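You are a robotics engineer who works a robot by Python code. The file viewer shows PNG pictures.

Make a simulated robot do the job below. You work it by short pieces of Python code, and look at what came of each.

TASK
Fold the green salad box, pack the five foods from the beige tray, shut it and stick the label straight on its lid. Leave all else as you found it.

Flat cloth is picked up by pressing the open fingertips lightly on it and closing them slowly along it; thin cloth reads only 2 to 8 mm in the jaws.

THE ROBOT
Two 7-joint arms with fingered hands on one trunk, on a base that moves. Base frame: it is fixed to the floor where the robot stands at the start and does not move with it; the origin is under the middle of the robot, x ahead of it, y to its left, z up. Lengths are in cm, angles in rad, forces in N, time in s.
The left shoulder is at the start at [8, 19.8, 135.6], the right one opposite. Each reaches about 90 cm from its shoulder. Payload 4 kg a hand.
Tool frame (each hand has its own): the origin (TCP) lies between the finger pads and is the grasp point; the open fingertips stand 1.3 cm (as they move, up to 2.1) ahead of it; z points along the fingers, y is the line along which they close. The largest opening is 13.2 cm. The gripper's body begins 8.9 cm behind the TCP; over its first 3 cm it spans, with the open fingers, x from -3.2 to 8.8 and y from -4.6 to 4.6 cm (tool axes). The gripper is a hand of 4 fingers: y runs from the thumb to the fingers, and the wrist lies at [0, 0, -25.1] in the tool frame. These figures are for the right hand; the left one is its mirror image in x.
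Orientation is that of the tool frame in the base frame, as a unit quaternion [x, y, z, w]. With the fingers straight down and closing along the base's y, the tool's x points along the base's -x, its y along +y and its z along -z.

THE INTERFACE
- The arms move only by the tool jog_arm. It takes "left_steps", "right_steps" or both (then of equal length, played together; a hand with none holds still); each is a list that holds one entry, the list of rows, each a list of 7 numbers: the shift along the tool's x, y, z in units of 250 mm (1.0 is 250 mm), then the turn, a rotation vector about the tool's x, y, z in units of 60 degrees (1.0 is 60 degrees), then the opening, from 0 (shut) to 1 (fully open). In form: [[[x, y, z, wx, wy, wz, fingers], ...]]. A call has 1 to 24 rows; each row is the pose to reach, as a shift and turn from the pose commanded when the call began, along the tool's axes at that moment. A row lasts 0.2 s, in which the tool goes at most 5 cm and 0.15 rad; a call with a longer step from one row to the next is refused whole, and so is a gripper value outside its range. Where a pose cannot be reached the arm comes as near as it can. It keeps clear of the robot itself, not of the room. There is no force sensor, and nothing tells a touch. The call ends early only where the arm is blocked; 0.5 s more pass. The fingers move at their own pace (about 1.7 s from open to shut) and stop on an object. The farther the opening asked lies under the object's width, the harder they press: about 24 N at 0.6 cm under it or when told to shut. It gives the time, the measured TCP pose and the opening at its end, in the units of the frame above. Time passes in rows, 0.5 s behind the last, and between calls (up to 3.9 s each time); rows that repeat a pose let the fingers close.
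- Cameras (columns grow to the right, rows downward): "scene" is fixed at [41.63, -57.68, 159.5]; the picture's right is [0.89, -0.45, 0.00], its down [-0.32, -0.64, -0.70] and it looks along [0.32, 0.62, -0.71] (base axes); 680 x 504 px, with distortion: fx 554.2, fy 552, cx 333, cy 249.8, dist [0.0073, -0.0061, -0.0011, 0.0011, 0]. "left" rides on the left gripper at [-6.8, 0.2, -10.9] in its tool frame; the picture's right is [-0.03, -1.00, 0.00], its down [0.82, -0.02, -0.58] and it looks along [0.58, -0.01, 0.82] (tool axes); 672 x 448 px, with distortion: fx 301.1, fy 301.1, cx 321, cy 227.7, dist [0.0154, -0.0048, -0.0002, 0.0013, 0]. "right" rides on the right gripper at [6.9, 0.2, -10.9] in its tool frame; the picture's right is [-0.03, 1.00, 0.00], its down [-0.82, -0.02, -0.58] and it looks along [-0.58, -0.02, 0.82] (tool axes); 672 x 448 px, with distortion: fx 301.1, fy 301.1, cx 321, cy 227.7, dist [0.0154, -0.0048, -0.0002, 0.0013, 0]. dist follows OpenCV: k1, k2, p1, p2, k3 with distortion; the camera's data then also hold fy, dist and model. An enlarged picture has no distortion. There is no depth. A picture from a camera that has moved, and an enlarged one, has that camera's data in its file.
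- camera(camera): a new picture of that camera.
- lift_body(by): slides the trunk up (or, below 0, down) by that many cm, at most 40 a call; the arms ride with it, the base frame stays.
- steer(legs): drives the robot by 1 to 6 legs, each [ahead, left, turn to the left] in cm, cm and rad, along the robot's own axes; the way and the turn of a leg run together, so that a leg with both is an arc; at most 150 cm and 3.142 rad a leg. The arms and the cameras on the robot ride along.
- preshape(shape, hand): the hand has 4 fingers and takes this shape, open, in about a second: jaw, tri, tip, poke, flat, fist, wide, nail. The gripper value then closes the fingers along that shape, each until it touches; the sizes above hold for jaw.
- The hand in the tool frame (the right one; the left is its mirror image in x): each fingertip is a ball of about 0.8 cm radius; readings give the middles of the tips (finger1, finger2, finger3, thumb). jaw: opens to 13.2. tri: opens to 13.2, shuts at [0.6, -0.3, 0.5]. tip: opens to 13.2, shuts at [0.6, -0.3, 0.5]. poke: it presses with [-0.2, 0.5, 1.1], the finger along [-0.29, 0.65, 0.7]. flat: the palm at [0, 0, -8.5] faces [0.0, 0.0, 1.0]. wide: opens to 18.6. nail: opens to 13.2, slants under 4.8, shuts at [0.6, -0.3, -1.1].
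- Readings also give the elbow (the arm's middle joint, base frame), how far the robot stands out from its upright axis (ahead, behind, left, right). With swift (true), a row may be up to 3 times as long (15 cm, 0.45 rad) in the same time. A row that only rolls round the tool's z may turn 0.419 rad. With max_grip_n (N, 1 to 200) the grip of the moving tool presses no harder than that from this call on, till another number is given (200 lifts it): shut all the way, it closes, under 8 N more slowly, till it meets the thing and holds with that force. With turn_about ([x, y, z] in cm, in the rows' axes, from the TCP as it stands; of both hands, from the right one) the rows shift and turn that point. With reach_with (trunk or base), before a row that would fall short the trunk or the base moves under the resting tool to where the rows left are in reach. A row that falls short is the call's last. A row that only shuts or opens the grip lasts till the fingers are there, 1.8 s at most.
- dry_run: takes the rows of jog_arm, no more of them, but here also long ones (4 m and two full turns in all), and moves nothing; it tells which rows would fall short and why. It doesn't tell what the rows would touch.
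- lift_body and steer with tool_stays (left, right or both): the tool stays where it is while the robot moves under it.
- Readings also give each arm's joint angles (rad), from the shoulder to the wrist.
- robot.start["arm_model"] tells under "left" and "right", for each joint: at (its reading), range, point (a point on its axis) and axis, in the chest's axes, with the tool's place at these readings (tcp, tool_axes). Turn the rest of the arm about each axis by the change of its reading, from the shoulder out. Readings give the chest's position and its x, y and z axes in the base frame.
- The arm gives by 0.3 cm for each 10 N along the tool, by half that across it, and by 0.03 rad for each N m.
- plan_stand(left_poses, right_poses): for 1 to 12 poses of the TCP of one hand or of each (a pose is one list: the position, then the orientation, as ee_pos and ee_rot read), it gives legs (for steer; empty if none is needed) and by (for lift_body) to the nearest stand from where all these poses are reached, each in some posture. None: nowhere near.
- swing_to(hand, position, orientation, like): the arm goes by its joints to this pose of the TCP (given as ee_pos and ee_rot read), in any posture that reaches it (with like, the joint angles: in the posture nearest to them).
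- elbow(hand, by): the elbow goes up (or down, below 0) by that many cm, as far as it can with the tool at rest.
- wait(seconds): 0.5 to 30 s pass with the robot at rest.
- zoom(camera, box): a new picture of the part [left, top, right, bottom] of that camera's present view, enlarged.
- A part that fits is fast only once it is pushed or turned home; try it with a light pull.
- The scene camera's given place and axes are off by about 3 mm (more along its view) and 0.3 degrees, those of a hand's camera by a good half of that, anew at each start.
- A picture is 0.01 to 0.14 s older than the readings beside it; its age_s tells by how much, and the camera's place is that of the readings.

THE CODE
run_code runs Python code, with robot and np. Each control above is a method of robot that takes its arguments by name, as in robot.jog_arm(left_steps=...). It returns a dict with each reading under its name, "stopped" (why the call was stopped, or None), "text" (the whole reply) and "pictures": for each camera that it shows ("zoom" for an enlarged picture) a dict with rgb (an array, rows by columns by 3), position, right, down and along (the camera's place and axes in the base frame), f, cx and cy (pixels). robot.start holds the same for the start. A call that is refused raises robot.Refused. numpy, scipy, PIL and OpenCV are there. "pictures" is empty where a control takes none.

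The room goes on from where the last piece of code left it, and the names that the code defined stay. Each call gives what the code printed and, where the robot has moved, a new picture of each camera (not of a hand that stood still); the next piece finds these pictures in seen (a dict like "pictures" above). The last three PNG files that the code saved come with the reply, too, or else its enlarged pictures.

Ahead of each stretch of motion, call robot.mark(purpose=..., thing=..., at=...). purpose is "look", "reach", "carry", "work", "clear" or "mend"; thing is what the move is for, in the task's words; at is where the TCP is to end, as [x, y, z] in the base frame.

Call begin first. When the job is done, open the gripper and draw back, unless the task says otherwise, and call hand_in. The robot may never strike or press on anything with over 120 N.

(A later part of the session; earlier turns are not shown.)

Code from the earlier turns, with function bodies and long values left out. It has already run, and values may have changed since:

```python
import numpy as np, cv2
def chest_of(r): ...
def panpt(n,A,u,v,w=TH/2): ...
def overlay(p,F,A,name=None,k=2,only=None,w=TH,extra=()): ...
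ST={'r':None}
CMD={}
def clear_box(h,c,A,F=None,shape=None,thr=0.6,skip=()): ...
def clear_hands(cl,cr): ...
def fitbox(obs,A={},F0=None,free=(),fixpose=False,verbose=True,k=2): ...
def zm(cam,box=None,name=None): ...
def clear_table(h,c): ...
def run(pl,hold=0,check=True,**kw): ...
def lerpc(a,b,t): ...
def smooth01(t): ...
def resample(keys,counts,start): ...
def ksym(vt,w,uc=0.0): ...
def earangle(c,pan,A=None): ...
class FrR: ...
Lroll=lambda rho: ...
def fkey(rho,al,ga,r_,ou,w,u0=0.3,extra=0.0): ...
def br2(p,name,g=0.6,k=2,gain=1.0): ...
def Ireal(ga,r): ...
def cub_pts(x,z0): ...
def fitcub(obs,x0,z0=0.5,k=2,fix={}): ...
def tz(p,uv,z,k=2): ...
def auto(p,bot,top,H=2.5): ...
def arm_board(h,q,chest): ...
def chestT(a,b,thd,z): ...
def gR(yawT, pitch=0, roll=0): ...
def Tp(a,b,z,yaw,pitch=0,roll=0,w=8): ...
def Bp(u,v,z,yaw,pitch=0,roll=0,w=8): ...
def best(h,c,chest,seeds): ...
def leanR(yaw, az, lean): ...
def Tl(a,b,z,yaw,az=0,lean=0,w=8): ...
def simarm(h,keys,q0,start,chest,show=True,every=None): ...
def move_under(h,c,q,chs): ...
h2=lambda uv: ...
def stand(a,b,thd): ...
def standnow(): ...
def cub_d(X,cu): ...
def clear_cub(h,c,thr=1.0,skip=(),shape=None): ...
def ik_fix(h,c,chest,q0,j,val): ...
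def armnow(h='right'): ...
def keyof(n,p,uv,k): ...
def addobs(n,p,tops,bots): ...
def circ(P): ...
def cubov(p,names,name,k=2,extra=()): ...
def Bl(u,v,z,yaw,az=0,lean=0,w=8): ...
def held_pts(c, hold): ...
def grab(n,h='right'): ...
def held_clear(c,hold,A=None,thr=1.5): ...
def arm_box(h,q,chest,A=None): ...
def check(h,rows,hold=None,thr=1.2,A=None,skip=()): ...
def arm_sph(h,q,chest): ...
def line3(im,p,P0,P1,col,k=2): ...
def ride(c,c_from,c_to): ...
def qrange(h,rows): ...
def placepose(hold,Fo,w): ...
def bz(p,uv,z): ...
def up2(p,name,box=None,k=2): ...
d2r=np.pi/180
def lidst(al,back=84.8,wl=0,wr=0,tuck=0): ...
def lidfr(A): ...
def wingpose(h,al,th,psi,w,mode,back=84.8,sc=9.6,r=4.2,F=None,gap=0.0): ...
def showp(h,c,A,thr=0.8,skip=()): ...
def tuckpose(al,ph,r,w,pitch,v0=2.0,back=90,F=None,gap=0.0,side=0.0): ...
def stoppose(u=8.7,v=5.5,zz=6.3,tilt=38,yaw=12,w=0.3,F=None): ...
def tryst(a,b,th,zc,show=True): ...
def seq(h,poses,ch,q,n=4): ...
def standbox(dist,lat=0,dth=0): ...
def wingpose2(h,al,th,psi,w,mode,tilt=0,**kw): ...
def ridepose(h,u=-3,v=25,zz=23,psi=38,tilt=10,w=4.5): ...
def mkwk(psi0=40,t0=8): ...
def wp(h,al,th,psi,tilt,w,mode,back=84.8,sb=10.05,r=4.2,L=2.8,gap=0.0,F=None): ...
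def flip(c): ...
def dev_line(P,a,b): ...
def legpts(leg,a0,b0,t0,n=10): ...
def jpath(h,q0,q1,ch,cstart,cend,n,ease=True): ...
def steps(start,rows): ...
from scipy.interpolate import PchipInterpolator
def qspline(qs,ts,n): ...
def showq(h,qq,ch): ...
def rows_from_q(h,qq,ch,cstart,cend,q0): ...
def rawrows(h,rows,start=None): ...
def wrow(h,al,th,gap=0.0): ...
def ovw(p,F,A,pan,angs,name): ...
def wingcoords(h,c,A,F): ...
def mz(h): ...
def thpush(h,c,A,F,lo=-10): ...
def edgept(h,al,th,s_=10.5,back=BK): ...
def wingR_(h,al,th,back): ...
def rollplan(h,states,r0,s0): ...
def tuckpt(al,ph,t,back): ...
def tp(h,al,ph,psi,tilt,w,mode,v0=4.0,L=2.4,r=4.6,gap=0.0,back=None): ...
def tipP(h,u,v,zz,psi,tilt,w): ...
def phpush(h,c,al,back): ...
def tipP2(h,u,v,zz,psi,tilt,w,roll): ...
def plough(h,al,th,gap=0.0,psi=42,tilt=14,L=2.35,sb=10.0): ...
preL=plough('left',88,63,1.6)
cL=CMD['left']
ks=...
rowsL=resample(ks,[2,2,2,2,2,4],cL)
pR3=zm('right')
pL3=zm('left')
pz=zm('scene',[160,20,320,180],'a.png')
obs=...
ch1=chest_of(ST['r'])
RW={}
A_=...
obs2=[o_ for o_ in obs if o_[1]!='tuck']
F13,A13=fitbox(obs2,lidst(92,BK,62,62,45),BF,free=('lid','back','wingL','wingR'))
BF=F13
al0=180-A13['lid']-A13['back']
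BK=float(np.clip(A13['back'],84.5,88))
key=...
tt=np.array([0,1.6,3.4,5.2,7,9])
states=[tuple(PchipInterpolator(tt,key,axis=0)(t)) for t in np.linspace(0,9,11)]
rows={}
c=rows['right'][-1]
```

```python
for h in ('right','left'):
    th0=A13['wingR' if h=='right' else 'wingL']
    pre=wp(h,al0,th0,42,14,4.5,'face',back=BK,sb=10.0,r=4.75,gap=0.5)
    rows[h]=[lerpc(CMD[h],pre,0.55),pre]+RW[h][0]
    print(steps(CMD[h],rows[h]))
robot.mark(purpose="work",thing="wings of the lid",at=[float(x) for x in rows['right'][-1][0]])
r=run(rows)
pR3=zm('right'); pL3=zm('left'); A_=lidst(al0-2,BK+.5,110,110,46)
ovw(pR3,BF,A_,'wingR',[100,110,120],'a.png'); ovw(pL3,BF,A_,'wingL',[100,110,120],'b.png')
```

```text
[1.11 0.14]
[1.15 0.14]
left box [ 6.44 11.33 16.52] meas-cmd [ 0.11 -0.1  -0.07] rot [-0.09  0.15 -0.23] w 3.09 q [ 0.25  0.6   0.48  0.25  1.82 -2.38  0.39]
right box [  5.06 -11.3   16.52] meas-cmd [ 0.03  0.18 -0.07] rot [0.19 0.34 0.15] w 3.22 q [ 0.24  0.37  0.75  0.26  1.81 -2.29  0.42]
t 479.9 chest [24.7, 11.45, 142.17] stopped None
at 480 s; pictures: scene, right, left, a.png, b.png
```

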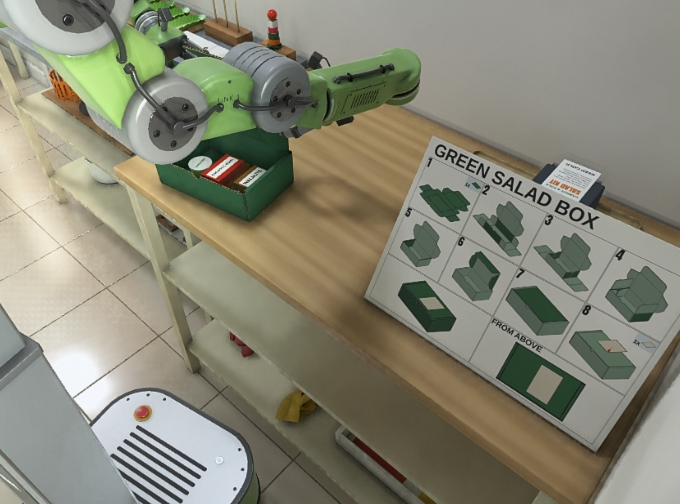

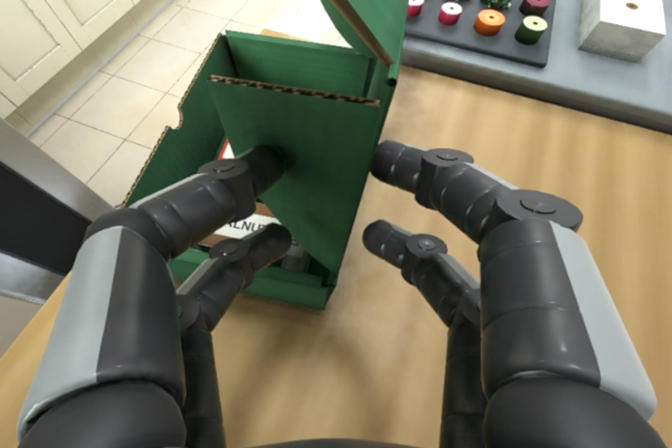

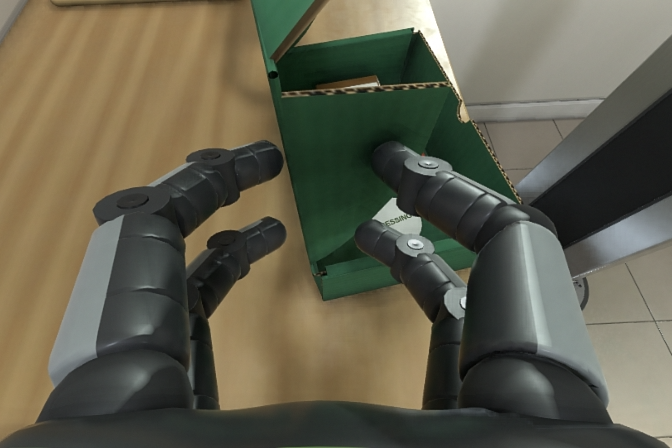

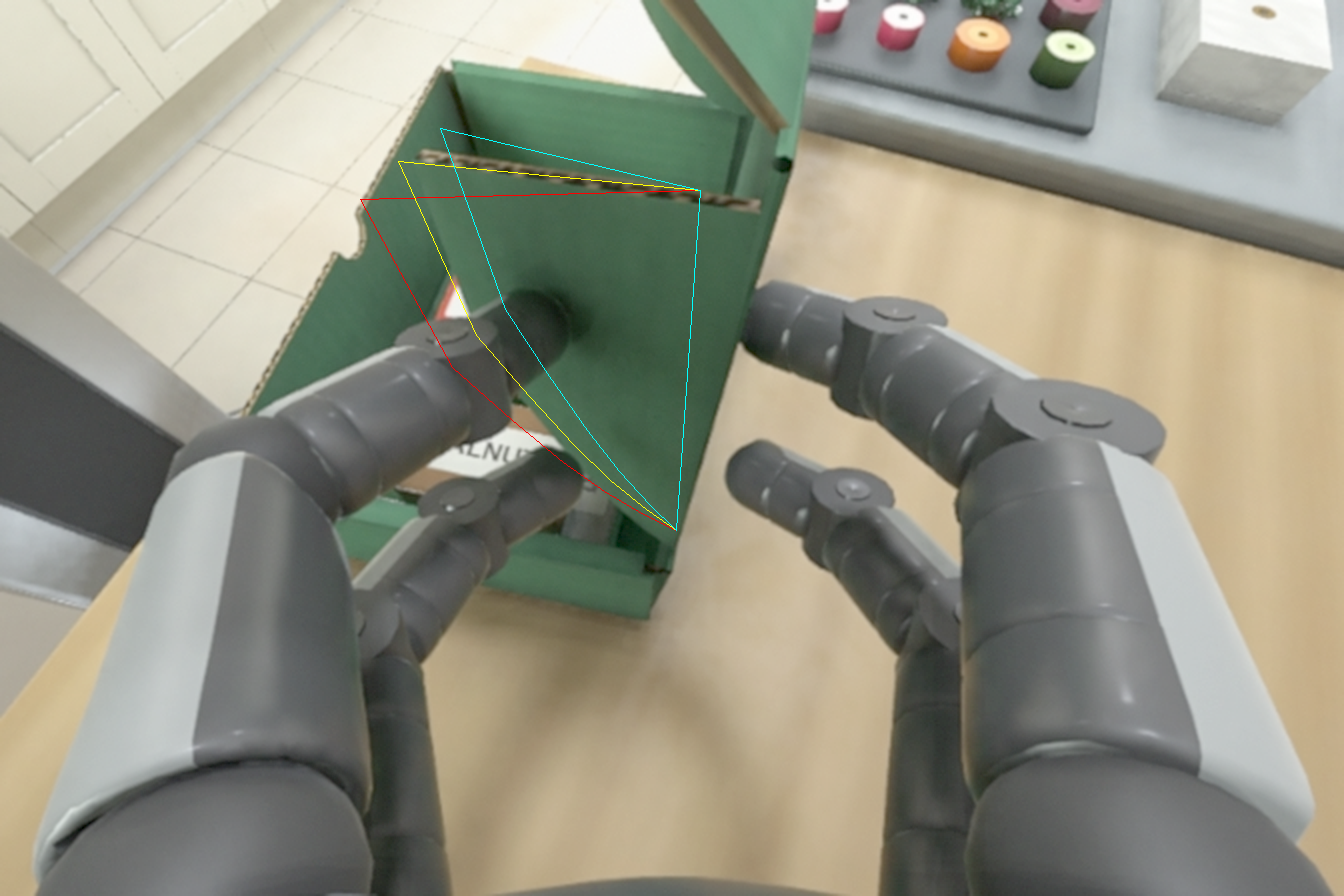

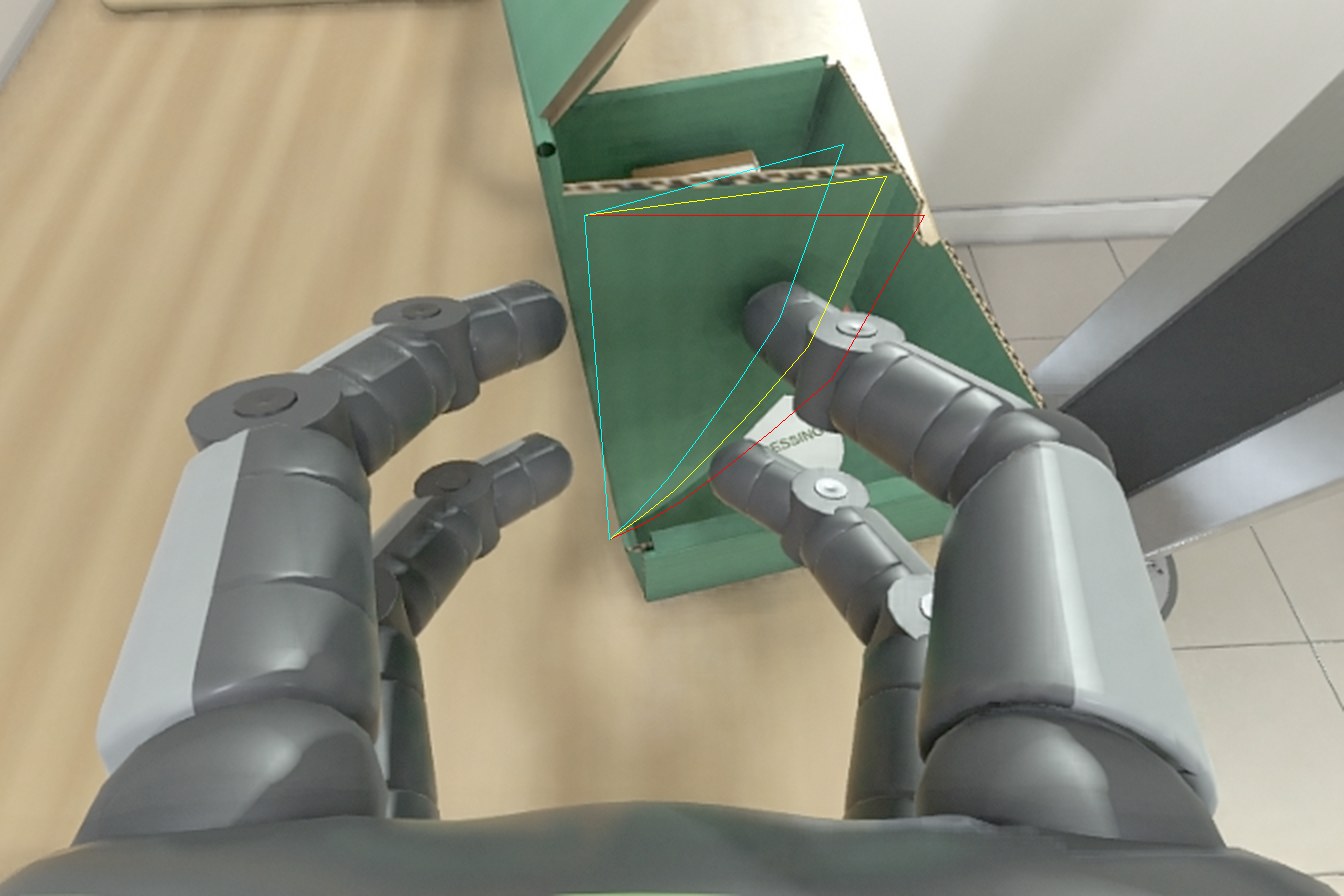

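```python
key=np.array([[al0-2,110,-13,29,3.15,BK+0.5],[78,110,-14,29,3.15,88],[62,109,-15,29,3.15,89.5],[50,108,-17,29,3.15,90],[41,107,-19,29,3.15,90]])
tt=np.array([0,2,4.3,6.2,8.])
states=[tuple(PchipInterpolator(tt,key,axis=0)(t)) for t in (0,0.7,1.7,2.8,3.9,5.0,6.1,7.1,8)]
rows={}
for h in ('right','left'):
    rr,log=rollplan(h,states,3.39,10.19); rows[h]=rr[1:]; RW[h]=(rr,log)
    qs,es=seq(h,rr,ch1,np.array(ST['r'][h+'_joint angles']),1); print(h,steps(CMD[h],rows[h]),'J2',np.round(qs[:,1],2),es.max(),[arm_board(h,q,ch1)[0] for q in qs] if h=='right' else '')
    print(clear_box(h,rr[-1],lidst(41,90,107,107,46),BF,thr=2))
print([np.round(panpt('wingR',lidst(41,90,90,90,46),u,-v),2).tolist() for u,v in [(16.4,13.6),(17.7,14.9),(19.5,16.3),(21.6,17.6),(27.1,17.6)]])
robot.mark(purpose="work",thing="lid of the green salad box",at=[float(x) for x in rows['right'][-1][0]])
r=run(rows)
pR3=zm('right'); pL3=zm('left'); A_=lidst(41,90,107,107,46)
overlay(pR3,BF,A_,'a.png',only=['tuck','lid','wingR','front','sideR','topR']); overlay(pL3,BF,A_,'b.png',only=['tuck','lid','wingL','front','sideL','topL'])
```

```text
right [1.32 0.14] J2 [ 0.39  0.3   0.17  0.03 -0.11 -0.2  -0.28 -0.32 -0.36] 0.009795256047894092 [9.9, 9.4, 8.5, 7.5, 6.9, 6.8, 7.2, 7.5, 7.8]
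{'lid': (0.06, 'tip+'), 'sideR': (1.35, 'tip-'), 'topR': (1.35, 'tip-'), 'inR': (1.5, 'tip-'), 'wingR': (-0.0, 'tip-')}
left [1.32 0.14] J2 [ 0.63  0.52  0.37  0.21  0.07 -0.02 -0.1  -0.14 -0.17] 0.004195459343455515 
{'lid': (0.06, 'tip+'), 'sideL': (1.35, 'tip-'), 'topL': (1.35, 'tip-'), 'inL': (1.48, 'tip-'), 'wingL': (-0.0, 'tip-')}
[[4.96, -11.0, 6.49], [3.13, -11.0, 6.36], [0.85, -11.0, 6.49], [-1.59, -11.0, 6.88], [-5.74, -11.0, 10.49]]
left box [-0.17 11.76 13.1 ] meas-cmd [0.15 0.03 0.1 ] rot [ 0.02 -0.07 -0.05] w 2.73 q [ 0.35 -0.19  0.8   0.97  1.74 -2.13 -0.36]
right box [ -1.84 -11.07  12.86] meas-cmd [-0.24 -0.05 -0.14] rot [0.06 0.24 0.45] w 3.13 q [ 0.3  -0.37  0.95  0.97  1.66 -1.97 -0.4 ]
t 482.1 chest [24.48, 11.38, 142.29] stopped None
at 482 s; pictures: scene, right, left, a.png, b.png
```

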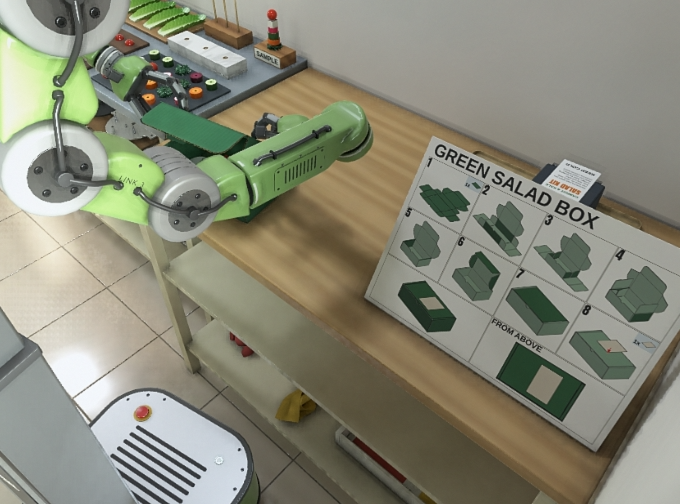

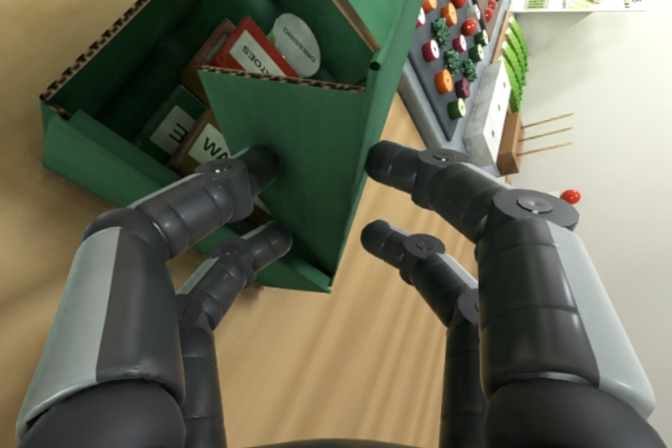

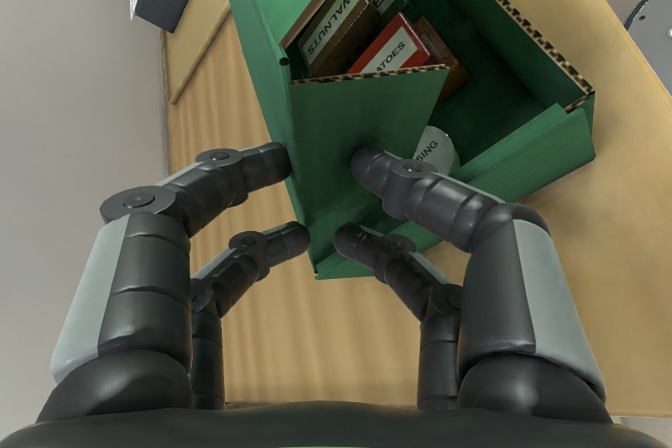

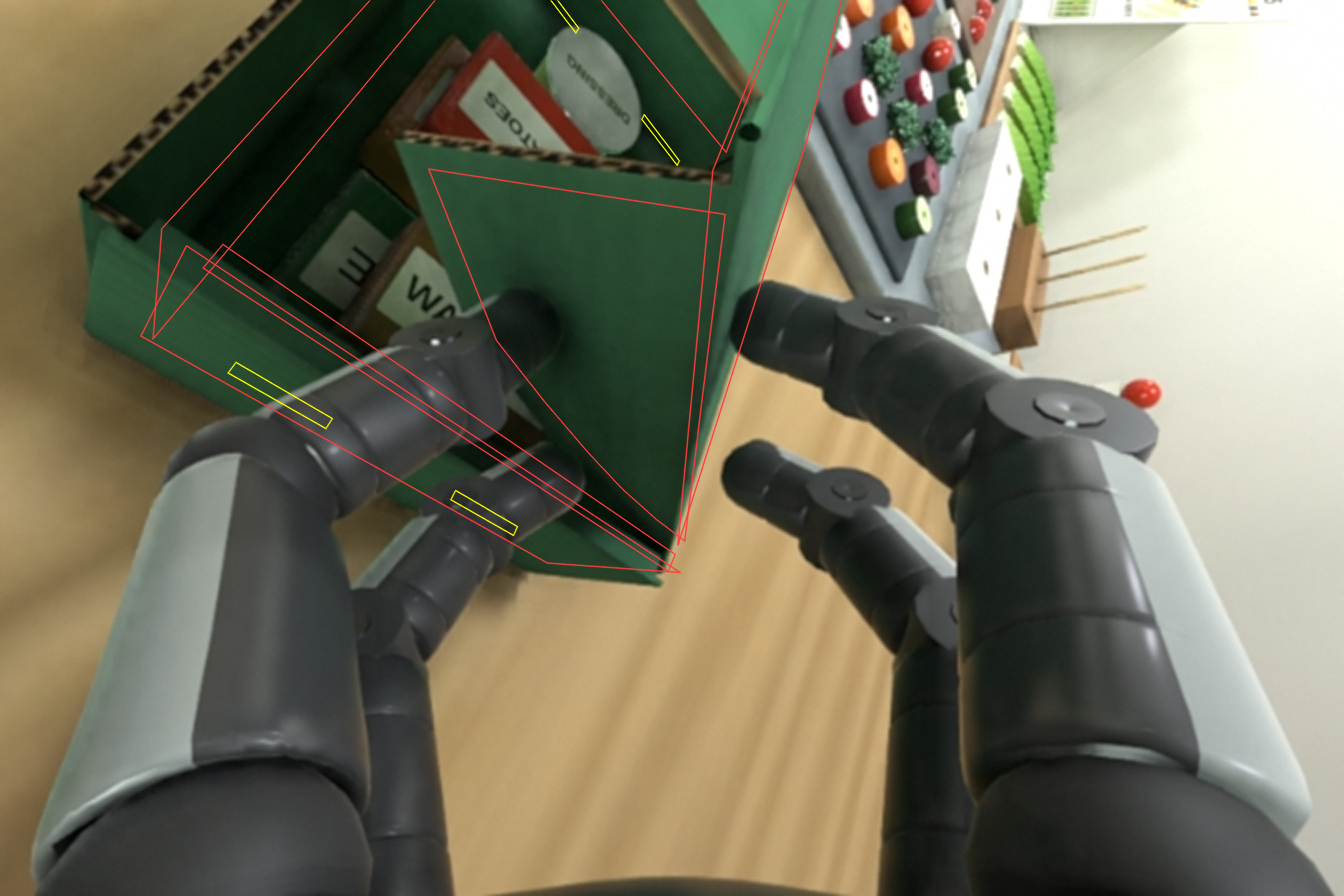

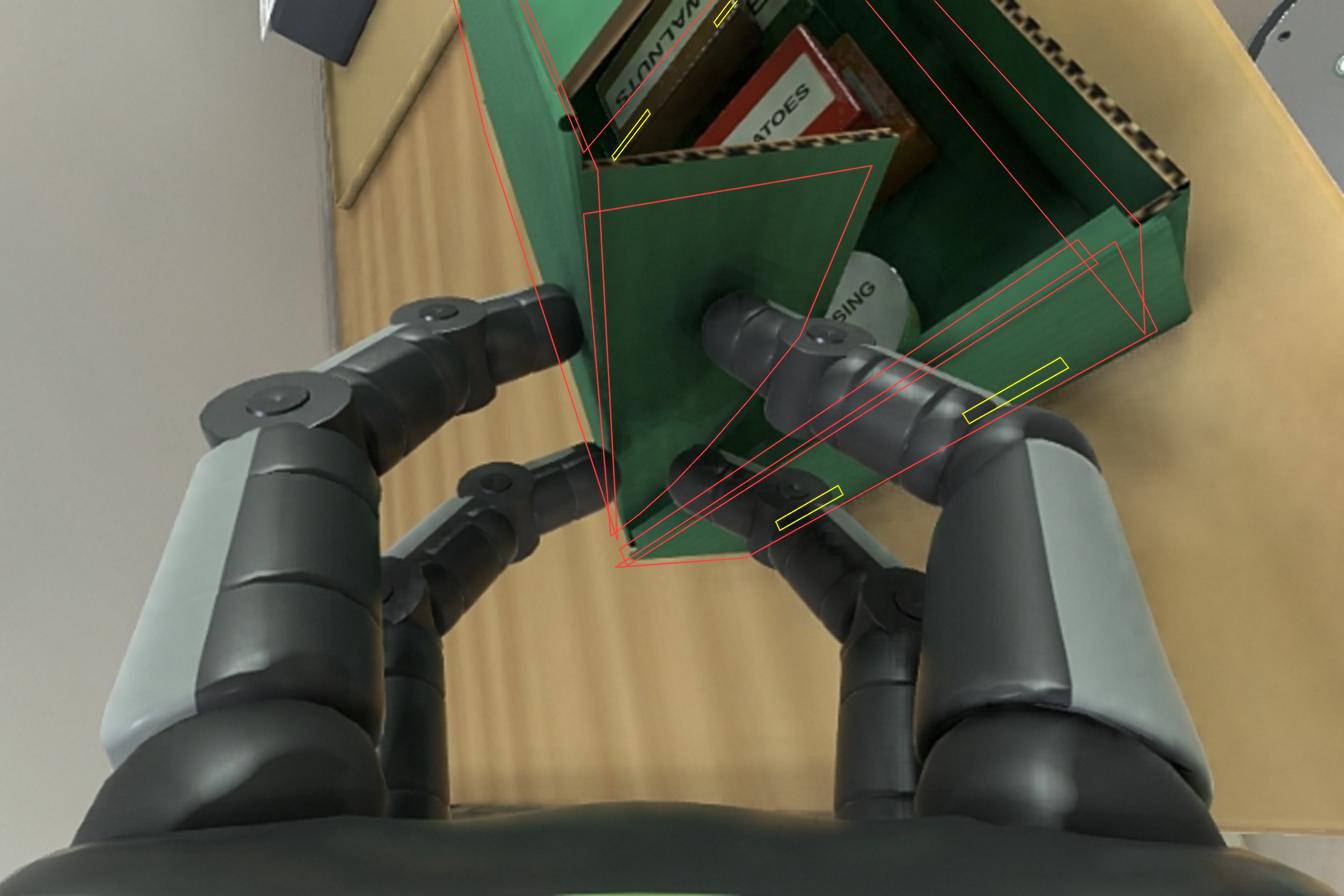

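```python
obs=[(pR3,'lid',(30.05,-11,0.15),(750,131)),(pR3,'wingR',(27.1,-17.6,0.15),(400,137)),(pR3,'base',(-7.8,-12.22,0),(84,328)),(pR3,'front',(-15.1,-11.83,0.15),(84,192)),(pR3,'base',(7.8,-12.22,0),(512,566)),(pR3,'sideR',(7.75,-19.7,0),(662,584)),(pR3,'wingR',(29.3,-11.3,0.15),(730,179)),
(pL3,'lid',(30.05,11,0.15),(568,123)),(pL3,'wingL',(27.1,17.6,0.15),(895,133)),(pL3,'base',(-7.8,12.22,0),(1191,313)),(pL3,'front',(-15.1,11.83,0.15),(1187,183)),(pL3,'sideL',(7.75,19.7,0),(630,557)),(pL3,'wingL',(29.3,11.3,0.15),(582,165))]
F14,A14=fitbox(obs,lidst(43,88,107,107,46),BF,free=('lid','back','wingL','wingR','front')); print(BF.inv(F14.o),(F14.th-BF.th)/d2r,'alpha',180-A14['lid']-A14['back'])
overlay(pR3,F14,A14,'a.png',only=['tuck','lid','wingR','front','sideR','topR']); overlay(pL3,F14,A14,'b.png',only=['tuck','lid','wingL','front','sideL','topL'])
for h in ('right','left'):
    m=mz(h); H,s,d=lidfr(A14); sg=-1 if h=='right' else 1
    for t in ST['r'][h+'_fingertips']:
        P=F14.inv(m[0]+m[1]@np.array(t)); print(h[0],np.round(t,2),np.round(P,2),'s %.2f out %.2f fwd %.2f'%((P-H)@s,sg*P[1]-11,(P-H)@d))
print([np.round(panpt('wingR',dict(A14,wingR=90),u,-v),2).tolist() for u,v in [(16.4,13.6),(17.7,14.9),(19.5,16.3),(21.6,17.6),(27.1,17.6)]])
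```

```text
pose [63.55 37.96 84.15] 30.37 deg in old frame [-0.88 -0.29  0.  ] {'lid': np.float64(46.1), 'back': np.float64(89.7), 'wingL': np.float64(103.5), 'wingR': np.float64(106.7), 'front': np.float64(85.0)} res [0.12 0.08 0.04 0.03 0.45 0.28 0.27 0.27 0.03 0.12 0.07 0.06 0.06]
[-0.88 -0.29  0.  ] -0.5232873298913177 alpha 44.18033481828138
r [1.76 2.31 0.45] [ 1.33 -9.22 14.87] s 9.62 out -1.78 fwd -0.79
r [-1.77  2.24  0.53] [  4.02 -10.75  13.16] s 6.50 out -0.25 fwd -1.43
r [-1.71 -2.33  0.6 ] [  1.16 -12.2    9.9 ] s 6.28 out 1.20 fwd 2.90
r [ 1.8  -2.52  0.65] [ -1.65 -10.66  11.35] s 9.31 out -0.34 fwd 3.82
l [-1.79  2.1   0.42] [ 1.38  9.89 14.99] s 9.67 out -1.11 fwd -0.90
l [1.8  1.37 0.14] [ 3.6  12.02 12.99] s 6.68 out 1.02 fwd -1.02
l [ 1.76 -1.44  0.28] [ 1.85 12.79 10.92] s 6.50 out 1.79 fwd 1.68
l [-1.82 -1.9   0.29] [-1.16 11.27 12.21] s 9.56 out 0.27 fwd 2.85
[[4.94, -11.0, 6.64], [3.1, -11.0, 6.62], [0.83, -11.0, 6.87], [-1.58, -11.0, 7.4], [-5.52, -11.0, 11.23]]
at 482 s; pictures: a.png, b.png
```

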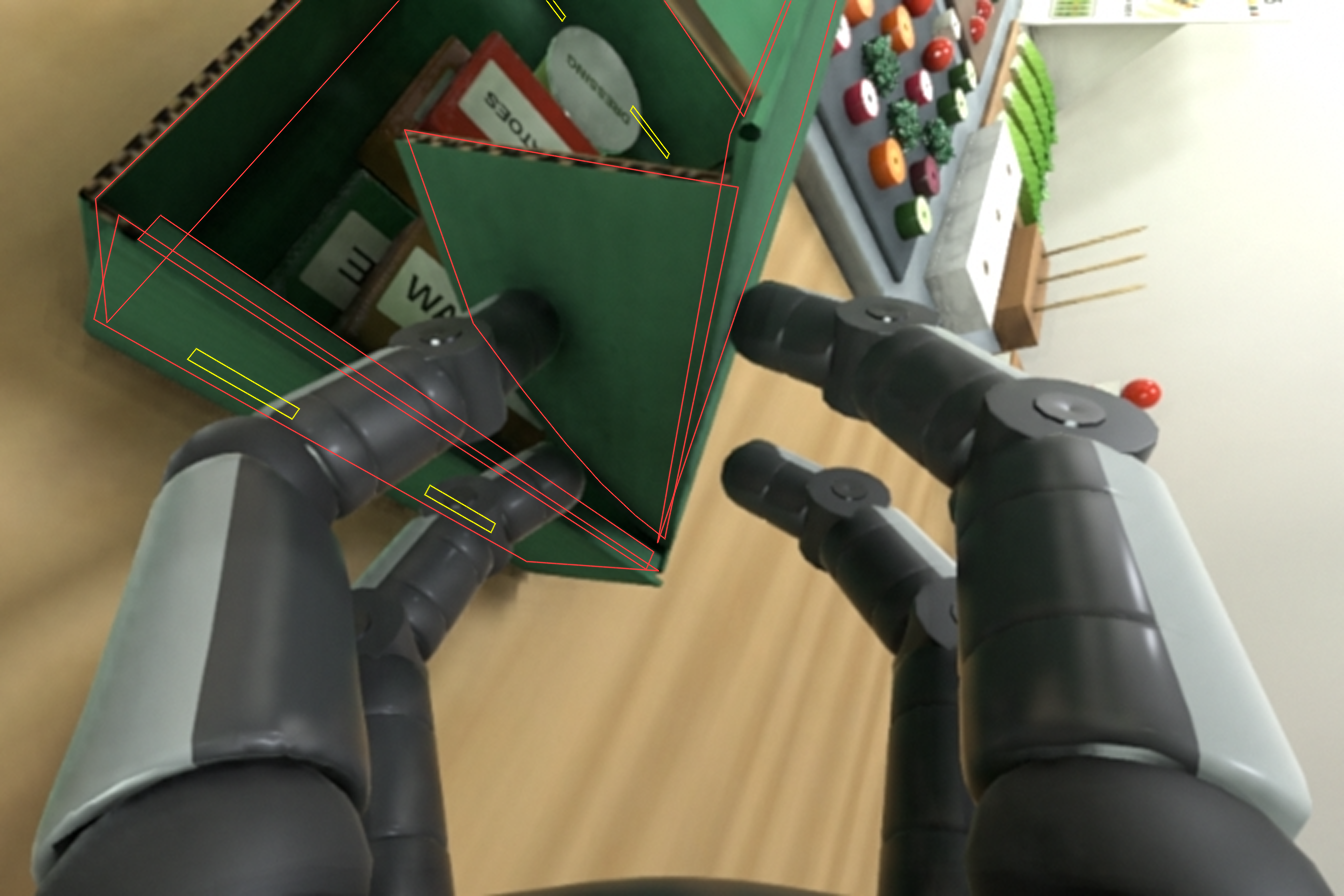

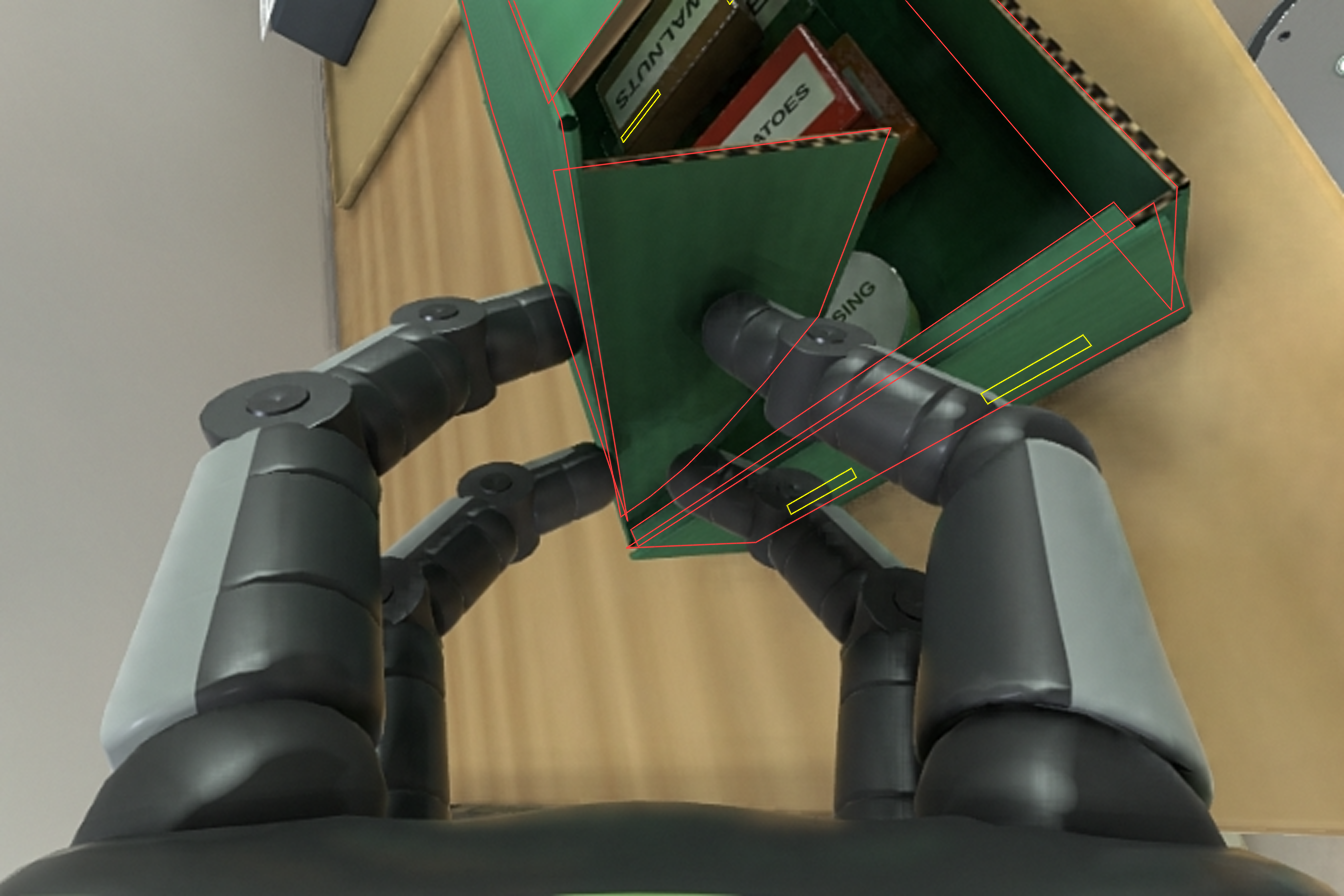

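```python
BF=F14
def rearpose(h,al,psi,tilt,w,sb,out,back=90):
    sg=-1 if h=='right' else 1
    c=wp(h,al,100,psi,tilt,w,'face',back=back); H,s,d=lidfr(lidst(al,back)); o=np.array([0,sg,0.])
    T=BF.o+BF.R@(H+s*sb+o*(11+out)-d*0.92)
    yy=-np.sign((BF.R.T@c[1][:,1])@d); sx=1 if h=='right' else -1
    return (T-c[1]@np.array([1.8*sx,yy*(w/2+0.8),0.5]),c[1],w)
REL={}
for h,o0 in (('right',-1.75),('left',-1.15)):
    ks=[(44.2,-19,29,3.15,9.65,o0),(41.5,-20,29,3.15,9.7,o0-0.05),(39,-25,29,3.7,9.7,o0-0.2),(37,-32,29,4.2,9.7,o0-0.45),(35,-39,29,4.5,9.7,min(o0-0.6,-2.0)),(33,-44,29,4.5,9.7,-2.5)]
    REL[h]=[rearpose(h,*k) for k in ks]
    print(h,'start off',np.round(BF.R.T@(REL[h][0][0]-mz(h)[0]),2),steps(CMD[h],REL[h][1:]))
    for c,k in zip(REL[h],ks): print('  ',k[0],thpush(h,c,lidst(k[0],90),BF,lo=60),clear_box(h,c,lidst(k[0],90,90,90,46),BF,thr=0.9,skip=('wingL','wingR')))
def tuckpose(al,ph,r,w,pitch,v0=2.0,back=90,gap=0.0,flipx=False):
    E,t,n=tuckpt(al,ph,r,back); ball=E+n*(0.95+gap)+np.array([0,v0,0])
    z=np.array([np.cos(pitch*d2r),0,-np.sin(pitch*d2r)]); x=np.array([0,1.,0]); y=np.cross(z,x)
    P=ball+y*(w/2+0.8)-z*0.5
    c=(BF.o+BF.R@P,BF.R@np.column_stack([x,y,z]),w)
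    return flip(c) if flipx else c
tks=[(33,46,5.6,5.5,70,2.0),(33,46,5.6,5.5,70,0),(33,58,5.4,5.5,70,0),(33,70,5.2,5.5,69,0),(32,84,4.9,5.5,69,0),(31,97,4.6,5.5,70,0),(29.5,107,4.3,5.5,70,0),(25,107,4.3,5.5,66,0),(22,105,4.3,5.5,63,0)]
def backstop(u=8.62,v=3.5,zz=6.3,tilt=52,yaw=12,w=4.5):
    z=np.array([-np.sin(yaw*d2r)*np.cos(tilt*d2r),-np.cos(yaw*d2r)*np.cos(tilt*d2r),-np.sin(tilt*d2r)])
    z=np.array([-0.14,z[1],z[2]]); z/=np.linalg.norm(z); x=np.array([1.,0,0]); x-=z*(x@z); x/=np.linalg.norm(x); y=np.cross(z,x)
    yy=np.sign(y[2]); P=np.array([u,v,zz])+x*1.8-z*0.5-y*yy*(w/2+0.8)
    return (BF.o+BF.R@P,BF.R@np.column_stack([x,y,z]),w)
SP=backstop(v=1.0,w=3.0)
showp('left',SP,lidst(33,90,90,90,70),thr=2.0); print(clear_table('left',SP) if 'clear_table' in globals() else '')
ch1=chest_of(ST['r'])
for fl in (False,True):
    TK=[tuckpose(al,ph,r_,w,p_,gap=g,flipx=fl) for al,ph,r_,w,p_,g in tks]
    up_=(REL['right'][-1][0]+np.array([0,0,4]),REL['right'][-1][1],5)
    qs,es=seq('right',REL['right']+[up_]+TK,ch1,np.array(ST['r']['right_joint angles']),5); print(fl,es.max(),np.round(qs[[5,7,10,-1]],2),[clear_hands(REL['left'][-1],c)[0] for c in TK[:4]],[clear_hands(SP,c)[0] for c in TK[3:]])
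TK=[tuckpose(al,ph,r_,w,p_,gap=g) for al,ph,r_,w,p_,g in tks]
for c,k in zip(TK,tks): showp('right',c,lidst(k[0],90,90,90,k[1]),thr=1.5)
qs,es=seq('left',REL['left']+[SP],ch1,np.array(ST['r']['left_joint angles']),5); print(es.max(),np.round(qs[-2:],2))
```

```text
right start off [-0.12 -0.11  0.09] [0.69 0.13]
   44.2 (109, 'tip-') {'lid': (-0.03, 'tip+')}
   41.5 (109, 'tip-') {'lid': (-0.03, 'tip+')}
   39 (100, 'tip-') {'lid': (-0.03, 'tip+'), 'sideR': (0.75, 'tip-'), 'topR': (0.75, 'tip-')}
   37 (92, 'tip-') {'lid': (-0.03, 'tip+'), 'sideR': (0.88, 'tip-'), 'topR': (0.88, 'tip-')}
   35 (83, 'tip-') {'lid': (-0.03, 'tip+')}
   33 (78, 'tip-') {'lid': (-0.03, 'tip+')}
left start off [-0.29  0.12 -0.15] [0.52 0.13]
   44.2 (99, 'tip-') {'lid': (-0.03, 'tip+')}
   41.5 (99, 'tip-') {'lid': (-0.03, 'tip+')}
   39 (91, 'tip-') {'lid': (-0.03, 'tip+')}
   37 (83, 'tip-') {'lid': (-0.03, 'tip+')}
   35 (78, 'tip-') {'lid': (-0.03, 'tip+')}
   33 (78, 'tip-') {'lid': (-0.03, 'tip+')}
l [10.47  2.98  5.1 ] w 3.0 wrist [14.  18.1 24.8] {'back': (0.02, 'tip-'), 'lid': (0.09, 'dist+'), 'earBL': (1.14, 'prox-'), 'sideL': (1.23, 'prox-'), 'topL': (1.26, 'prox-'), 'inL': (1.19, 'prox-'), 'wingL': (0.91, 'prox-')}
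(2.5, 'tip-')
False 0.007916850484280131 [[ 0.18 -0.38  0.99  1.09  1.39 -2.07 -0.49]
 [-0.8  -0.7   1.44  1.19  0.45 -2.08  1.49]
 [-0.77 -0.64  1.32  1.17  0.36 -1.93  1.41]
 [-0.79 -0.61  1.17  1.17  0.17 -1.7   1.35]] [6.0, 4.6, 3.8, 3.2] [6.7, 6.0, 5.2, 4.6, 5.0, 5.4]
True 0.01097458471286987 [[ 0.18 -0.38  0.99  1.09  1.39 -2.07 -0.49]
 [-0.8  -0.34  0.82  1.67  0.66 -2.44 -1.48]
 [-0.77 -0.29  0.67  1.66  0.52 -2.23 -1.62]
 [-0.79 -0.27  0.52  1.66  0.28 -1.93 -1.74]] [6.0, 5.2, 4.8, 4.3] [6.7, 6.0, 5.2, 4.6, 5.0, 5.4]
r [-7.84  2.   19.04] w 5.5 wrist [-16.4   2.   42.6] {}
r [-7.39  2.   17.09] w 5.5 wrist [-16.    2.   40.7] {'lid': (1.37, 'tip+'), 'tuck': (-0.0, 'tip-')}
r [-7.02  2.   16.01] w 5.5 wrist [-15.6   2.   39.6] {'lid': (0.64, 'tip+'), 'tuck': (0.0, 'tip-')}
r [-6.48  2.   15.11] w 5.5 wrist [-15.5   2.   38.5] {'lid': (0.23, 'tip+'), 'tuck': (0.0, 'tip-')}
r [-5.66  2.   13.98] w 5.5 wrist [-14.7   2.   37.4] {'lid': (-0.05, 'tip+'), 'tuck': (0.0, 'tip-')}
r [-4.74  2.   13.17] w 5.5 wrist [-13.3   2.   36.8] {'lid': (-0.11, 'tip+'), 'tuck': (0.0, 'tip-')}
r [-4.06  2.   12.65] w 5.5 wrist [-12.6   2.   36.2] {'lid': (0.06, 'tip+'), 'tuck': (0.0, 'tip-')}
r [-4.4   2.   11.69] w 5.5 wrist [-14.6   2.   34.6] {'front': (1.46, 'tip-'), 'lid': (0.02, 'tip+'), 'tuck': (0.0, 'tip-')}
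r [-4.74  2.   11.11] w 5.5 wrist [-16.1   2.   33.5] {'front': (0.68, 'tip-'), 'lid': (0.01, 'tip+'), 'tuck': (0.0, 'tip-')}
0.009210248091883606 [[ 0.22 -0.2   0.82  1.1   1.49 -2.23 -0.48]
 [-0.02  0.73  0.1   0.46  1.21 -1.81 -1.2 ]]
at 482 s; pictures: none, as the robot has not moved
```

```python
ksL=[(41.5,-20,29,3.15,9.7,-1.5),(39,-25,29,3.7,9.7,-1.7),(37,-32,29,4.2,9.7,-1.95),(35,-39,29,4.5,9.7,-2.3),(33,-44,29,4.5,9.7,-2.7)]
rowsL=[rearpose('left',*k) for k in ksL]; rowsR=list(REL['right'][1:])
TK=[tuckpose(al,ph,r_,w,p_,gap=g,flipx=True) for al,ph,r_,w,p_,g in tks]
hovK=tuckpose(33,46,5.6,5.5,70,gap=2.2,flipx=True)
cE=rowsR[-1]
k1=(cE[0]+BF.R@np.array([0.3,-0.6,3.0]),lerpc(cE,hovK,0.08)[1],4.7)
k2=(BF.o+BF.R@np.array([-1.5,-8.5,20.]),lerpc(cE,hovK,0.42)[1],5.1)
k3=(BF.o+BF.R@np.array([-5.5,-2.5,20.6]),lerpc(cE,hovK,0.8)[1],5.5)
tr=resample([k1,k2,k3,hovK],[2,5,5,3],cE)
A_=lidst(33,90,90,90,46)
print(steps(cE,tr),[clear_box('right',c,A_,BF,thr=1.5) for c in tr],min(clear_hands(rowsL[-1],c)[0] for c in tr))
qs,es=seq('right',rowsR+tr,ch1,np.array(ST['r']['right_joint angles']),2); print(np.round(qs[:,1],2),es.max(),np.round(qs[-1],2))
o=robot.dry_run(right_steps=[rawrows('right',rowsR+tr)]); print(o['text'])
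```

```text
[1.76 0.17] [{'lid': (1.08, 'tip+'), 'wingR': (1.39, 'tip-')}, {}, {}, {}, {}, {}, {}, {}, {}, {}, {}, {}, {}, {}, {}] 5.9
[-0.38 -0.38 -0.38 -0.37 -0.38 -0.37 -0.36 -0.36 -0.37 -0.38 -0.38 -0.39 -0.4  -0.4  -0.4  -0.39 -0.38 -0.35 -0.33 -0.3 ] 0.00465473391785941 [-0.8  -0.3   0.75  1.71  0.7  -2.48 -1.45]
every row is in reach
right fingertips at the last pose, as now bent (base frame): [[54.8, 33.1, 102.0], [53.0, 36.3, 102.0], [56.8, 38.5, 103.5], [58.7, 35.4, 103.6]]
at 482 s; pictures: scene
```

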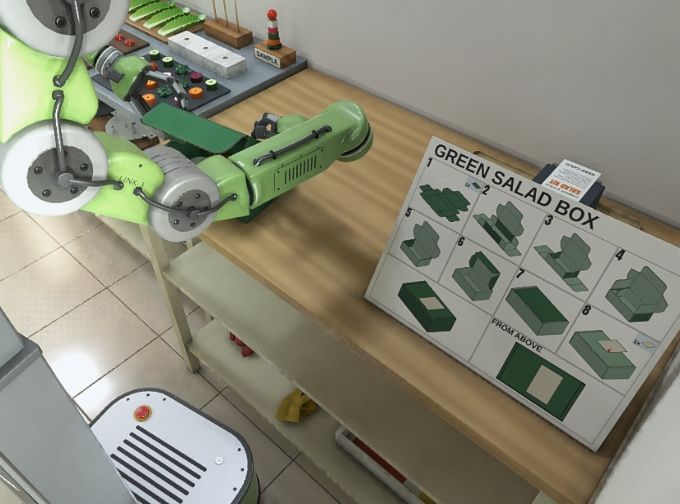

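```python
robot.mark(purpose="work",thing="lid of the green salad box",at=[float(x) for x in rowsR[-1][0]])
r=run({'left':rowsL,'right':rowsR})
pR3=zm('right'); pL3=zm('left'); A_=lidst(33,90,90,90,46)
overlay(pR3,BF,A_,'a.png',only=['tuck','lid','wingR','front','sideR','topR']); overlay(pL3,BF,A_,'b.png',only=['tuck','lid','wingL','front','sideL','topL'])
```

```text
left box [-1.12 11.31 12.  ] meas-cmd [-0.02 -0.13 -0.05] rot [-0.1   0.34 -0.03] w 4.6 q [ 0.21 -0.21  0.84  1.1   1.49 -2.23 -0.47]
right box [ -2.54 -11.42  12.04] meas-cmd [ 0.08  0.01 -0.01] rot [-0.08  0.07  0.04] w 4.61 q [ 0.17 -0.39  1.    1.09  1.39 -2.07 -0.48]
t 483.6 chest [24.58, 11.43, 142.13] stopped None
at 484 s; pictures: scene, right, left, a.png, b.png
```

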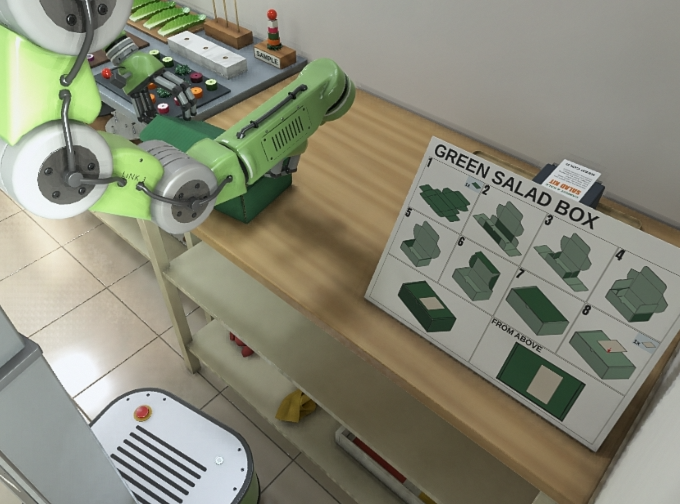

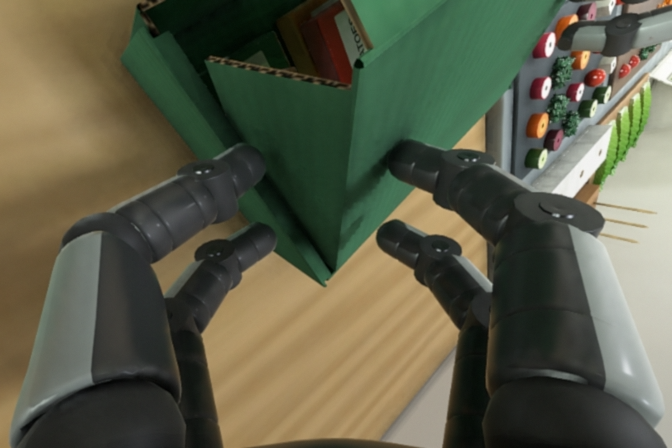

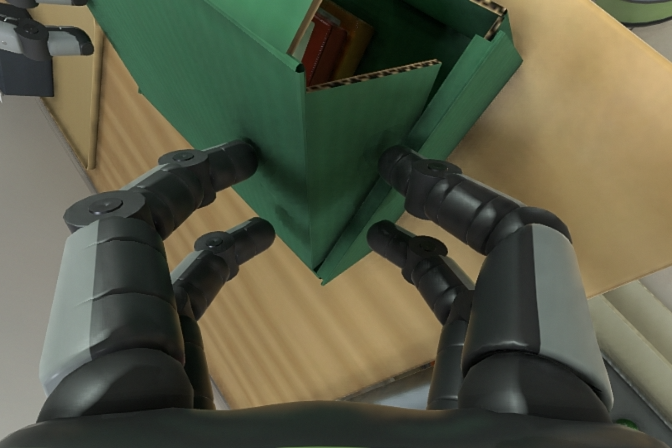

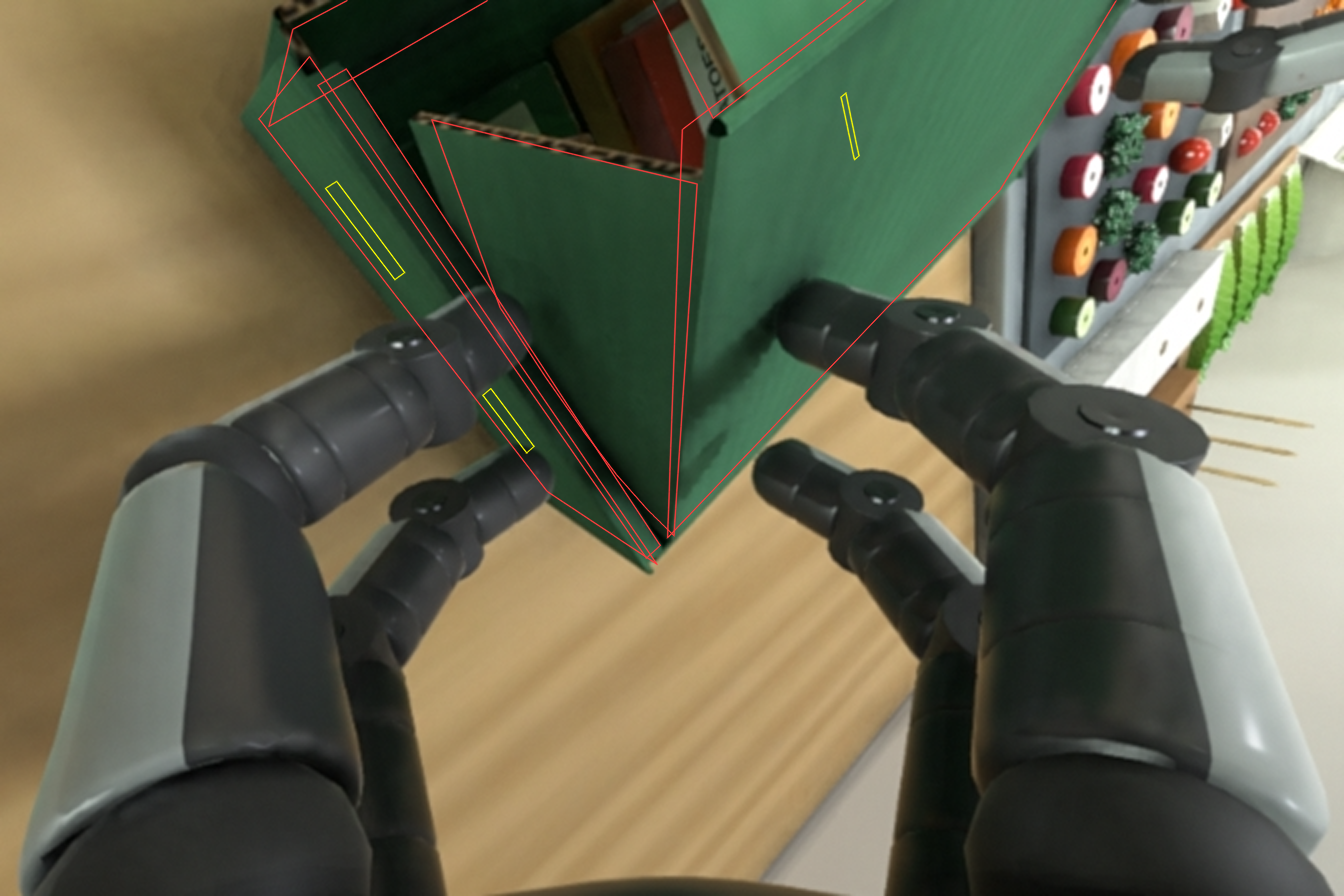

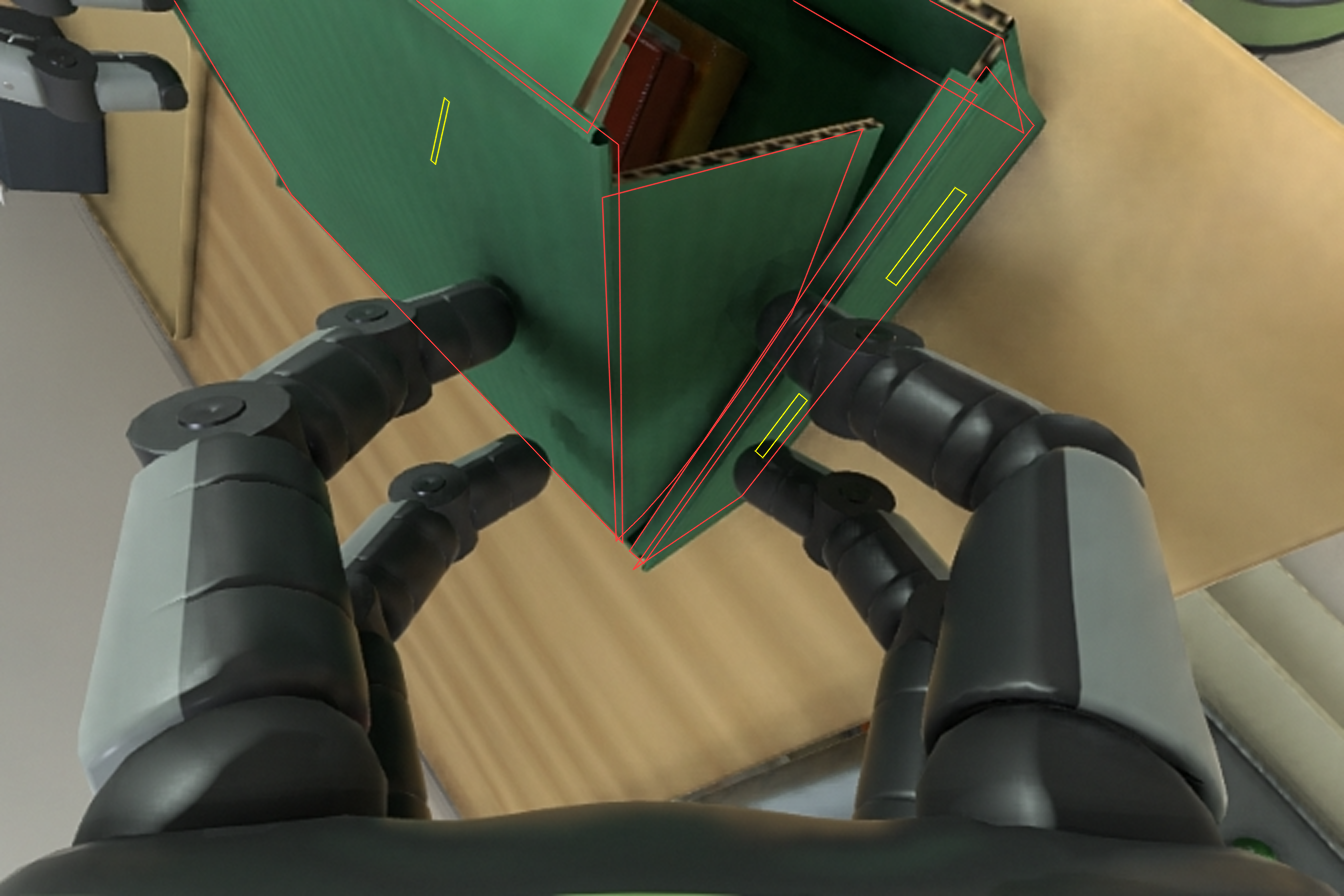

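```python
tr=resample([k1,k2,k3,hovK],[2,4,4,3],CMD['right']); print(steps(CMD['right'],tr))
robot.mark(purpose="reach",thing="tuck flap of the lid",at=[float(x) for x in hovK[0]])
r=run({'right':tr},swift=True,max_grip_n=30)
pR3=zm('right'); pL3=zm('left'); pz=zm('scene',[120,90,320,240]); A_=lidst(33,90,90,90,46)
overlay(pR3,BF,A_,'a.png',only=['tuck','lid','front','sideR','topR','topL']); overlay(pz,BF,A_,'b.png',only=['tuck','lid','wingR','front','sideR'])
```

```text
[1.81 0.21]
left box [-1.19 11.56 12.14] meas-cmd [-0.08  0.12  0.09] rot [-0.38  0.32  0.19] w 4.4 q [ 0.21 -0.21  0.84  1.09  1.5  -2.23 -0.47]
right box [-10.16   2.87  19.37] meas-cmd [-0.13  0.22 -0.07] rot [0.24 0.34 0.14] w 5.38 q [-0.8  -0.34  0.82  1.68  0.68 -2.46 -1.47]
t 487.4 chest [24.47, 11.41, 142.15] stopped None
at 487 s; pictures: scene, right, a.png, b.png
```

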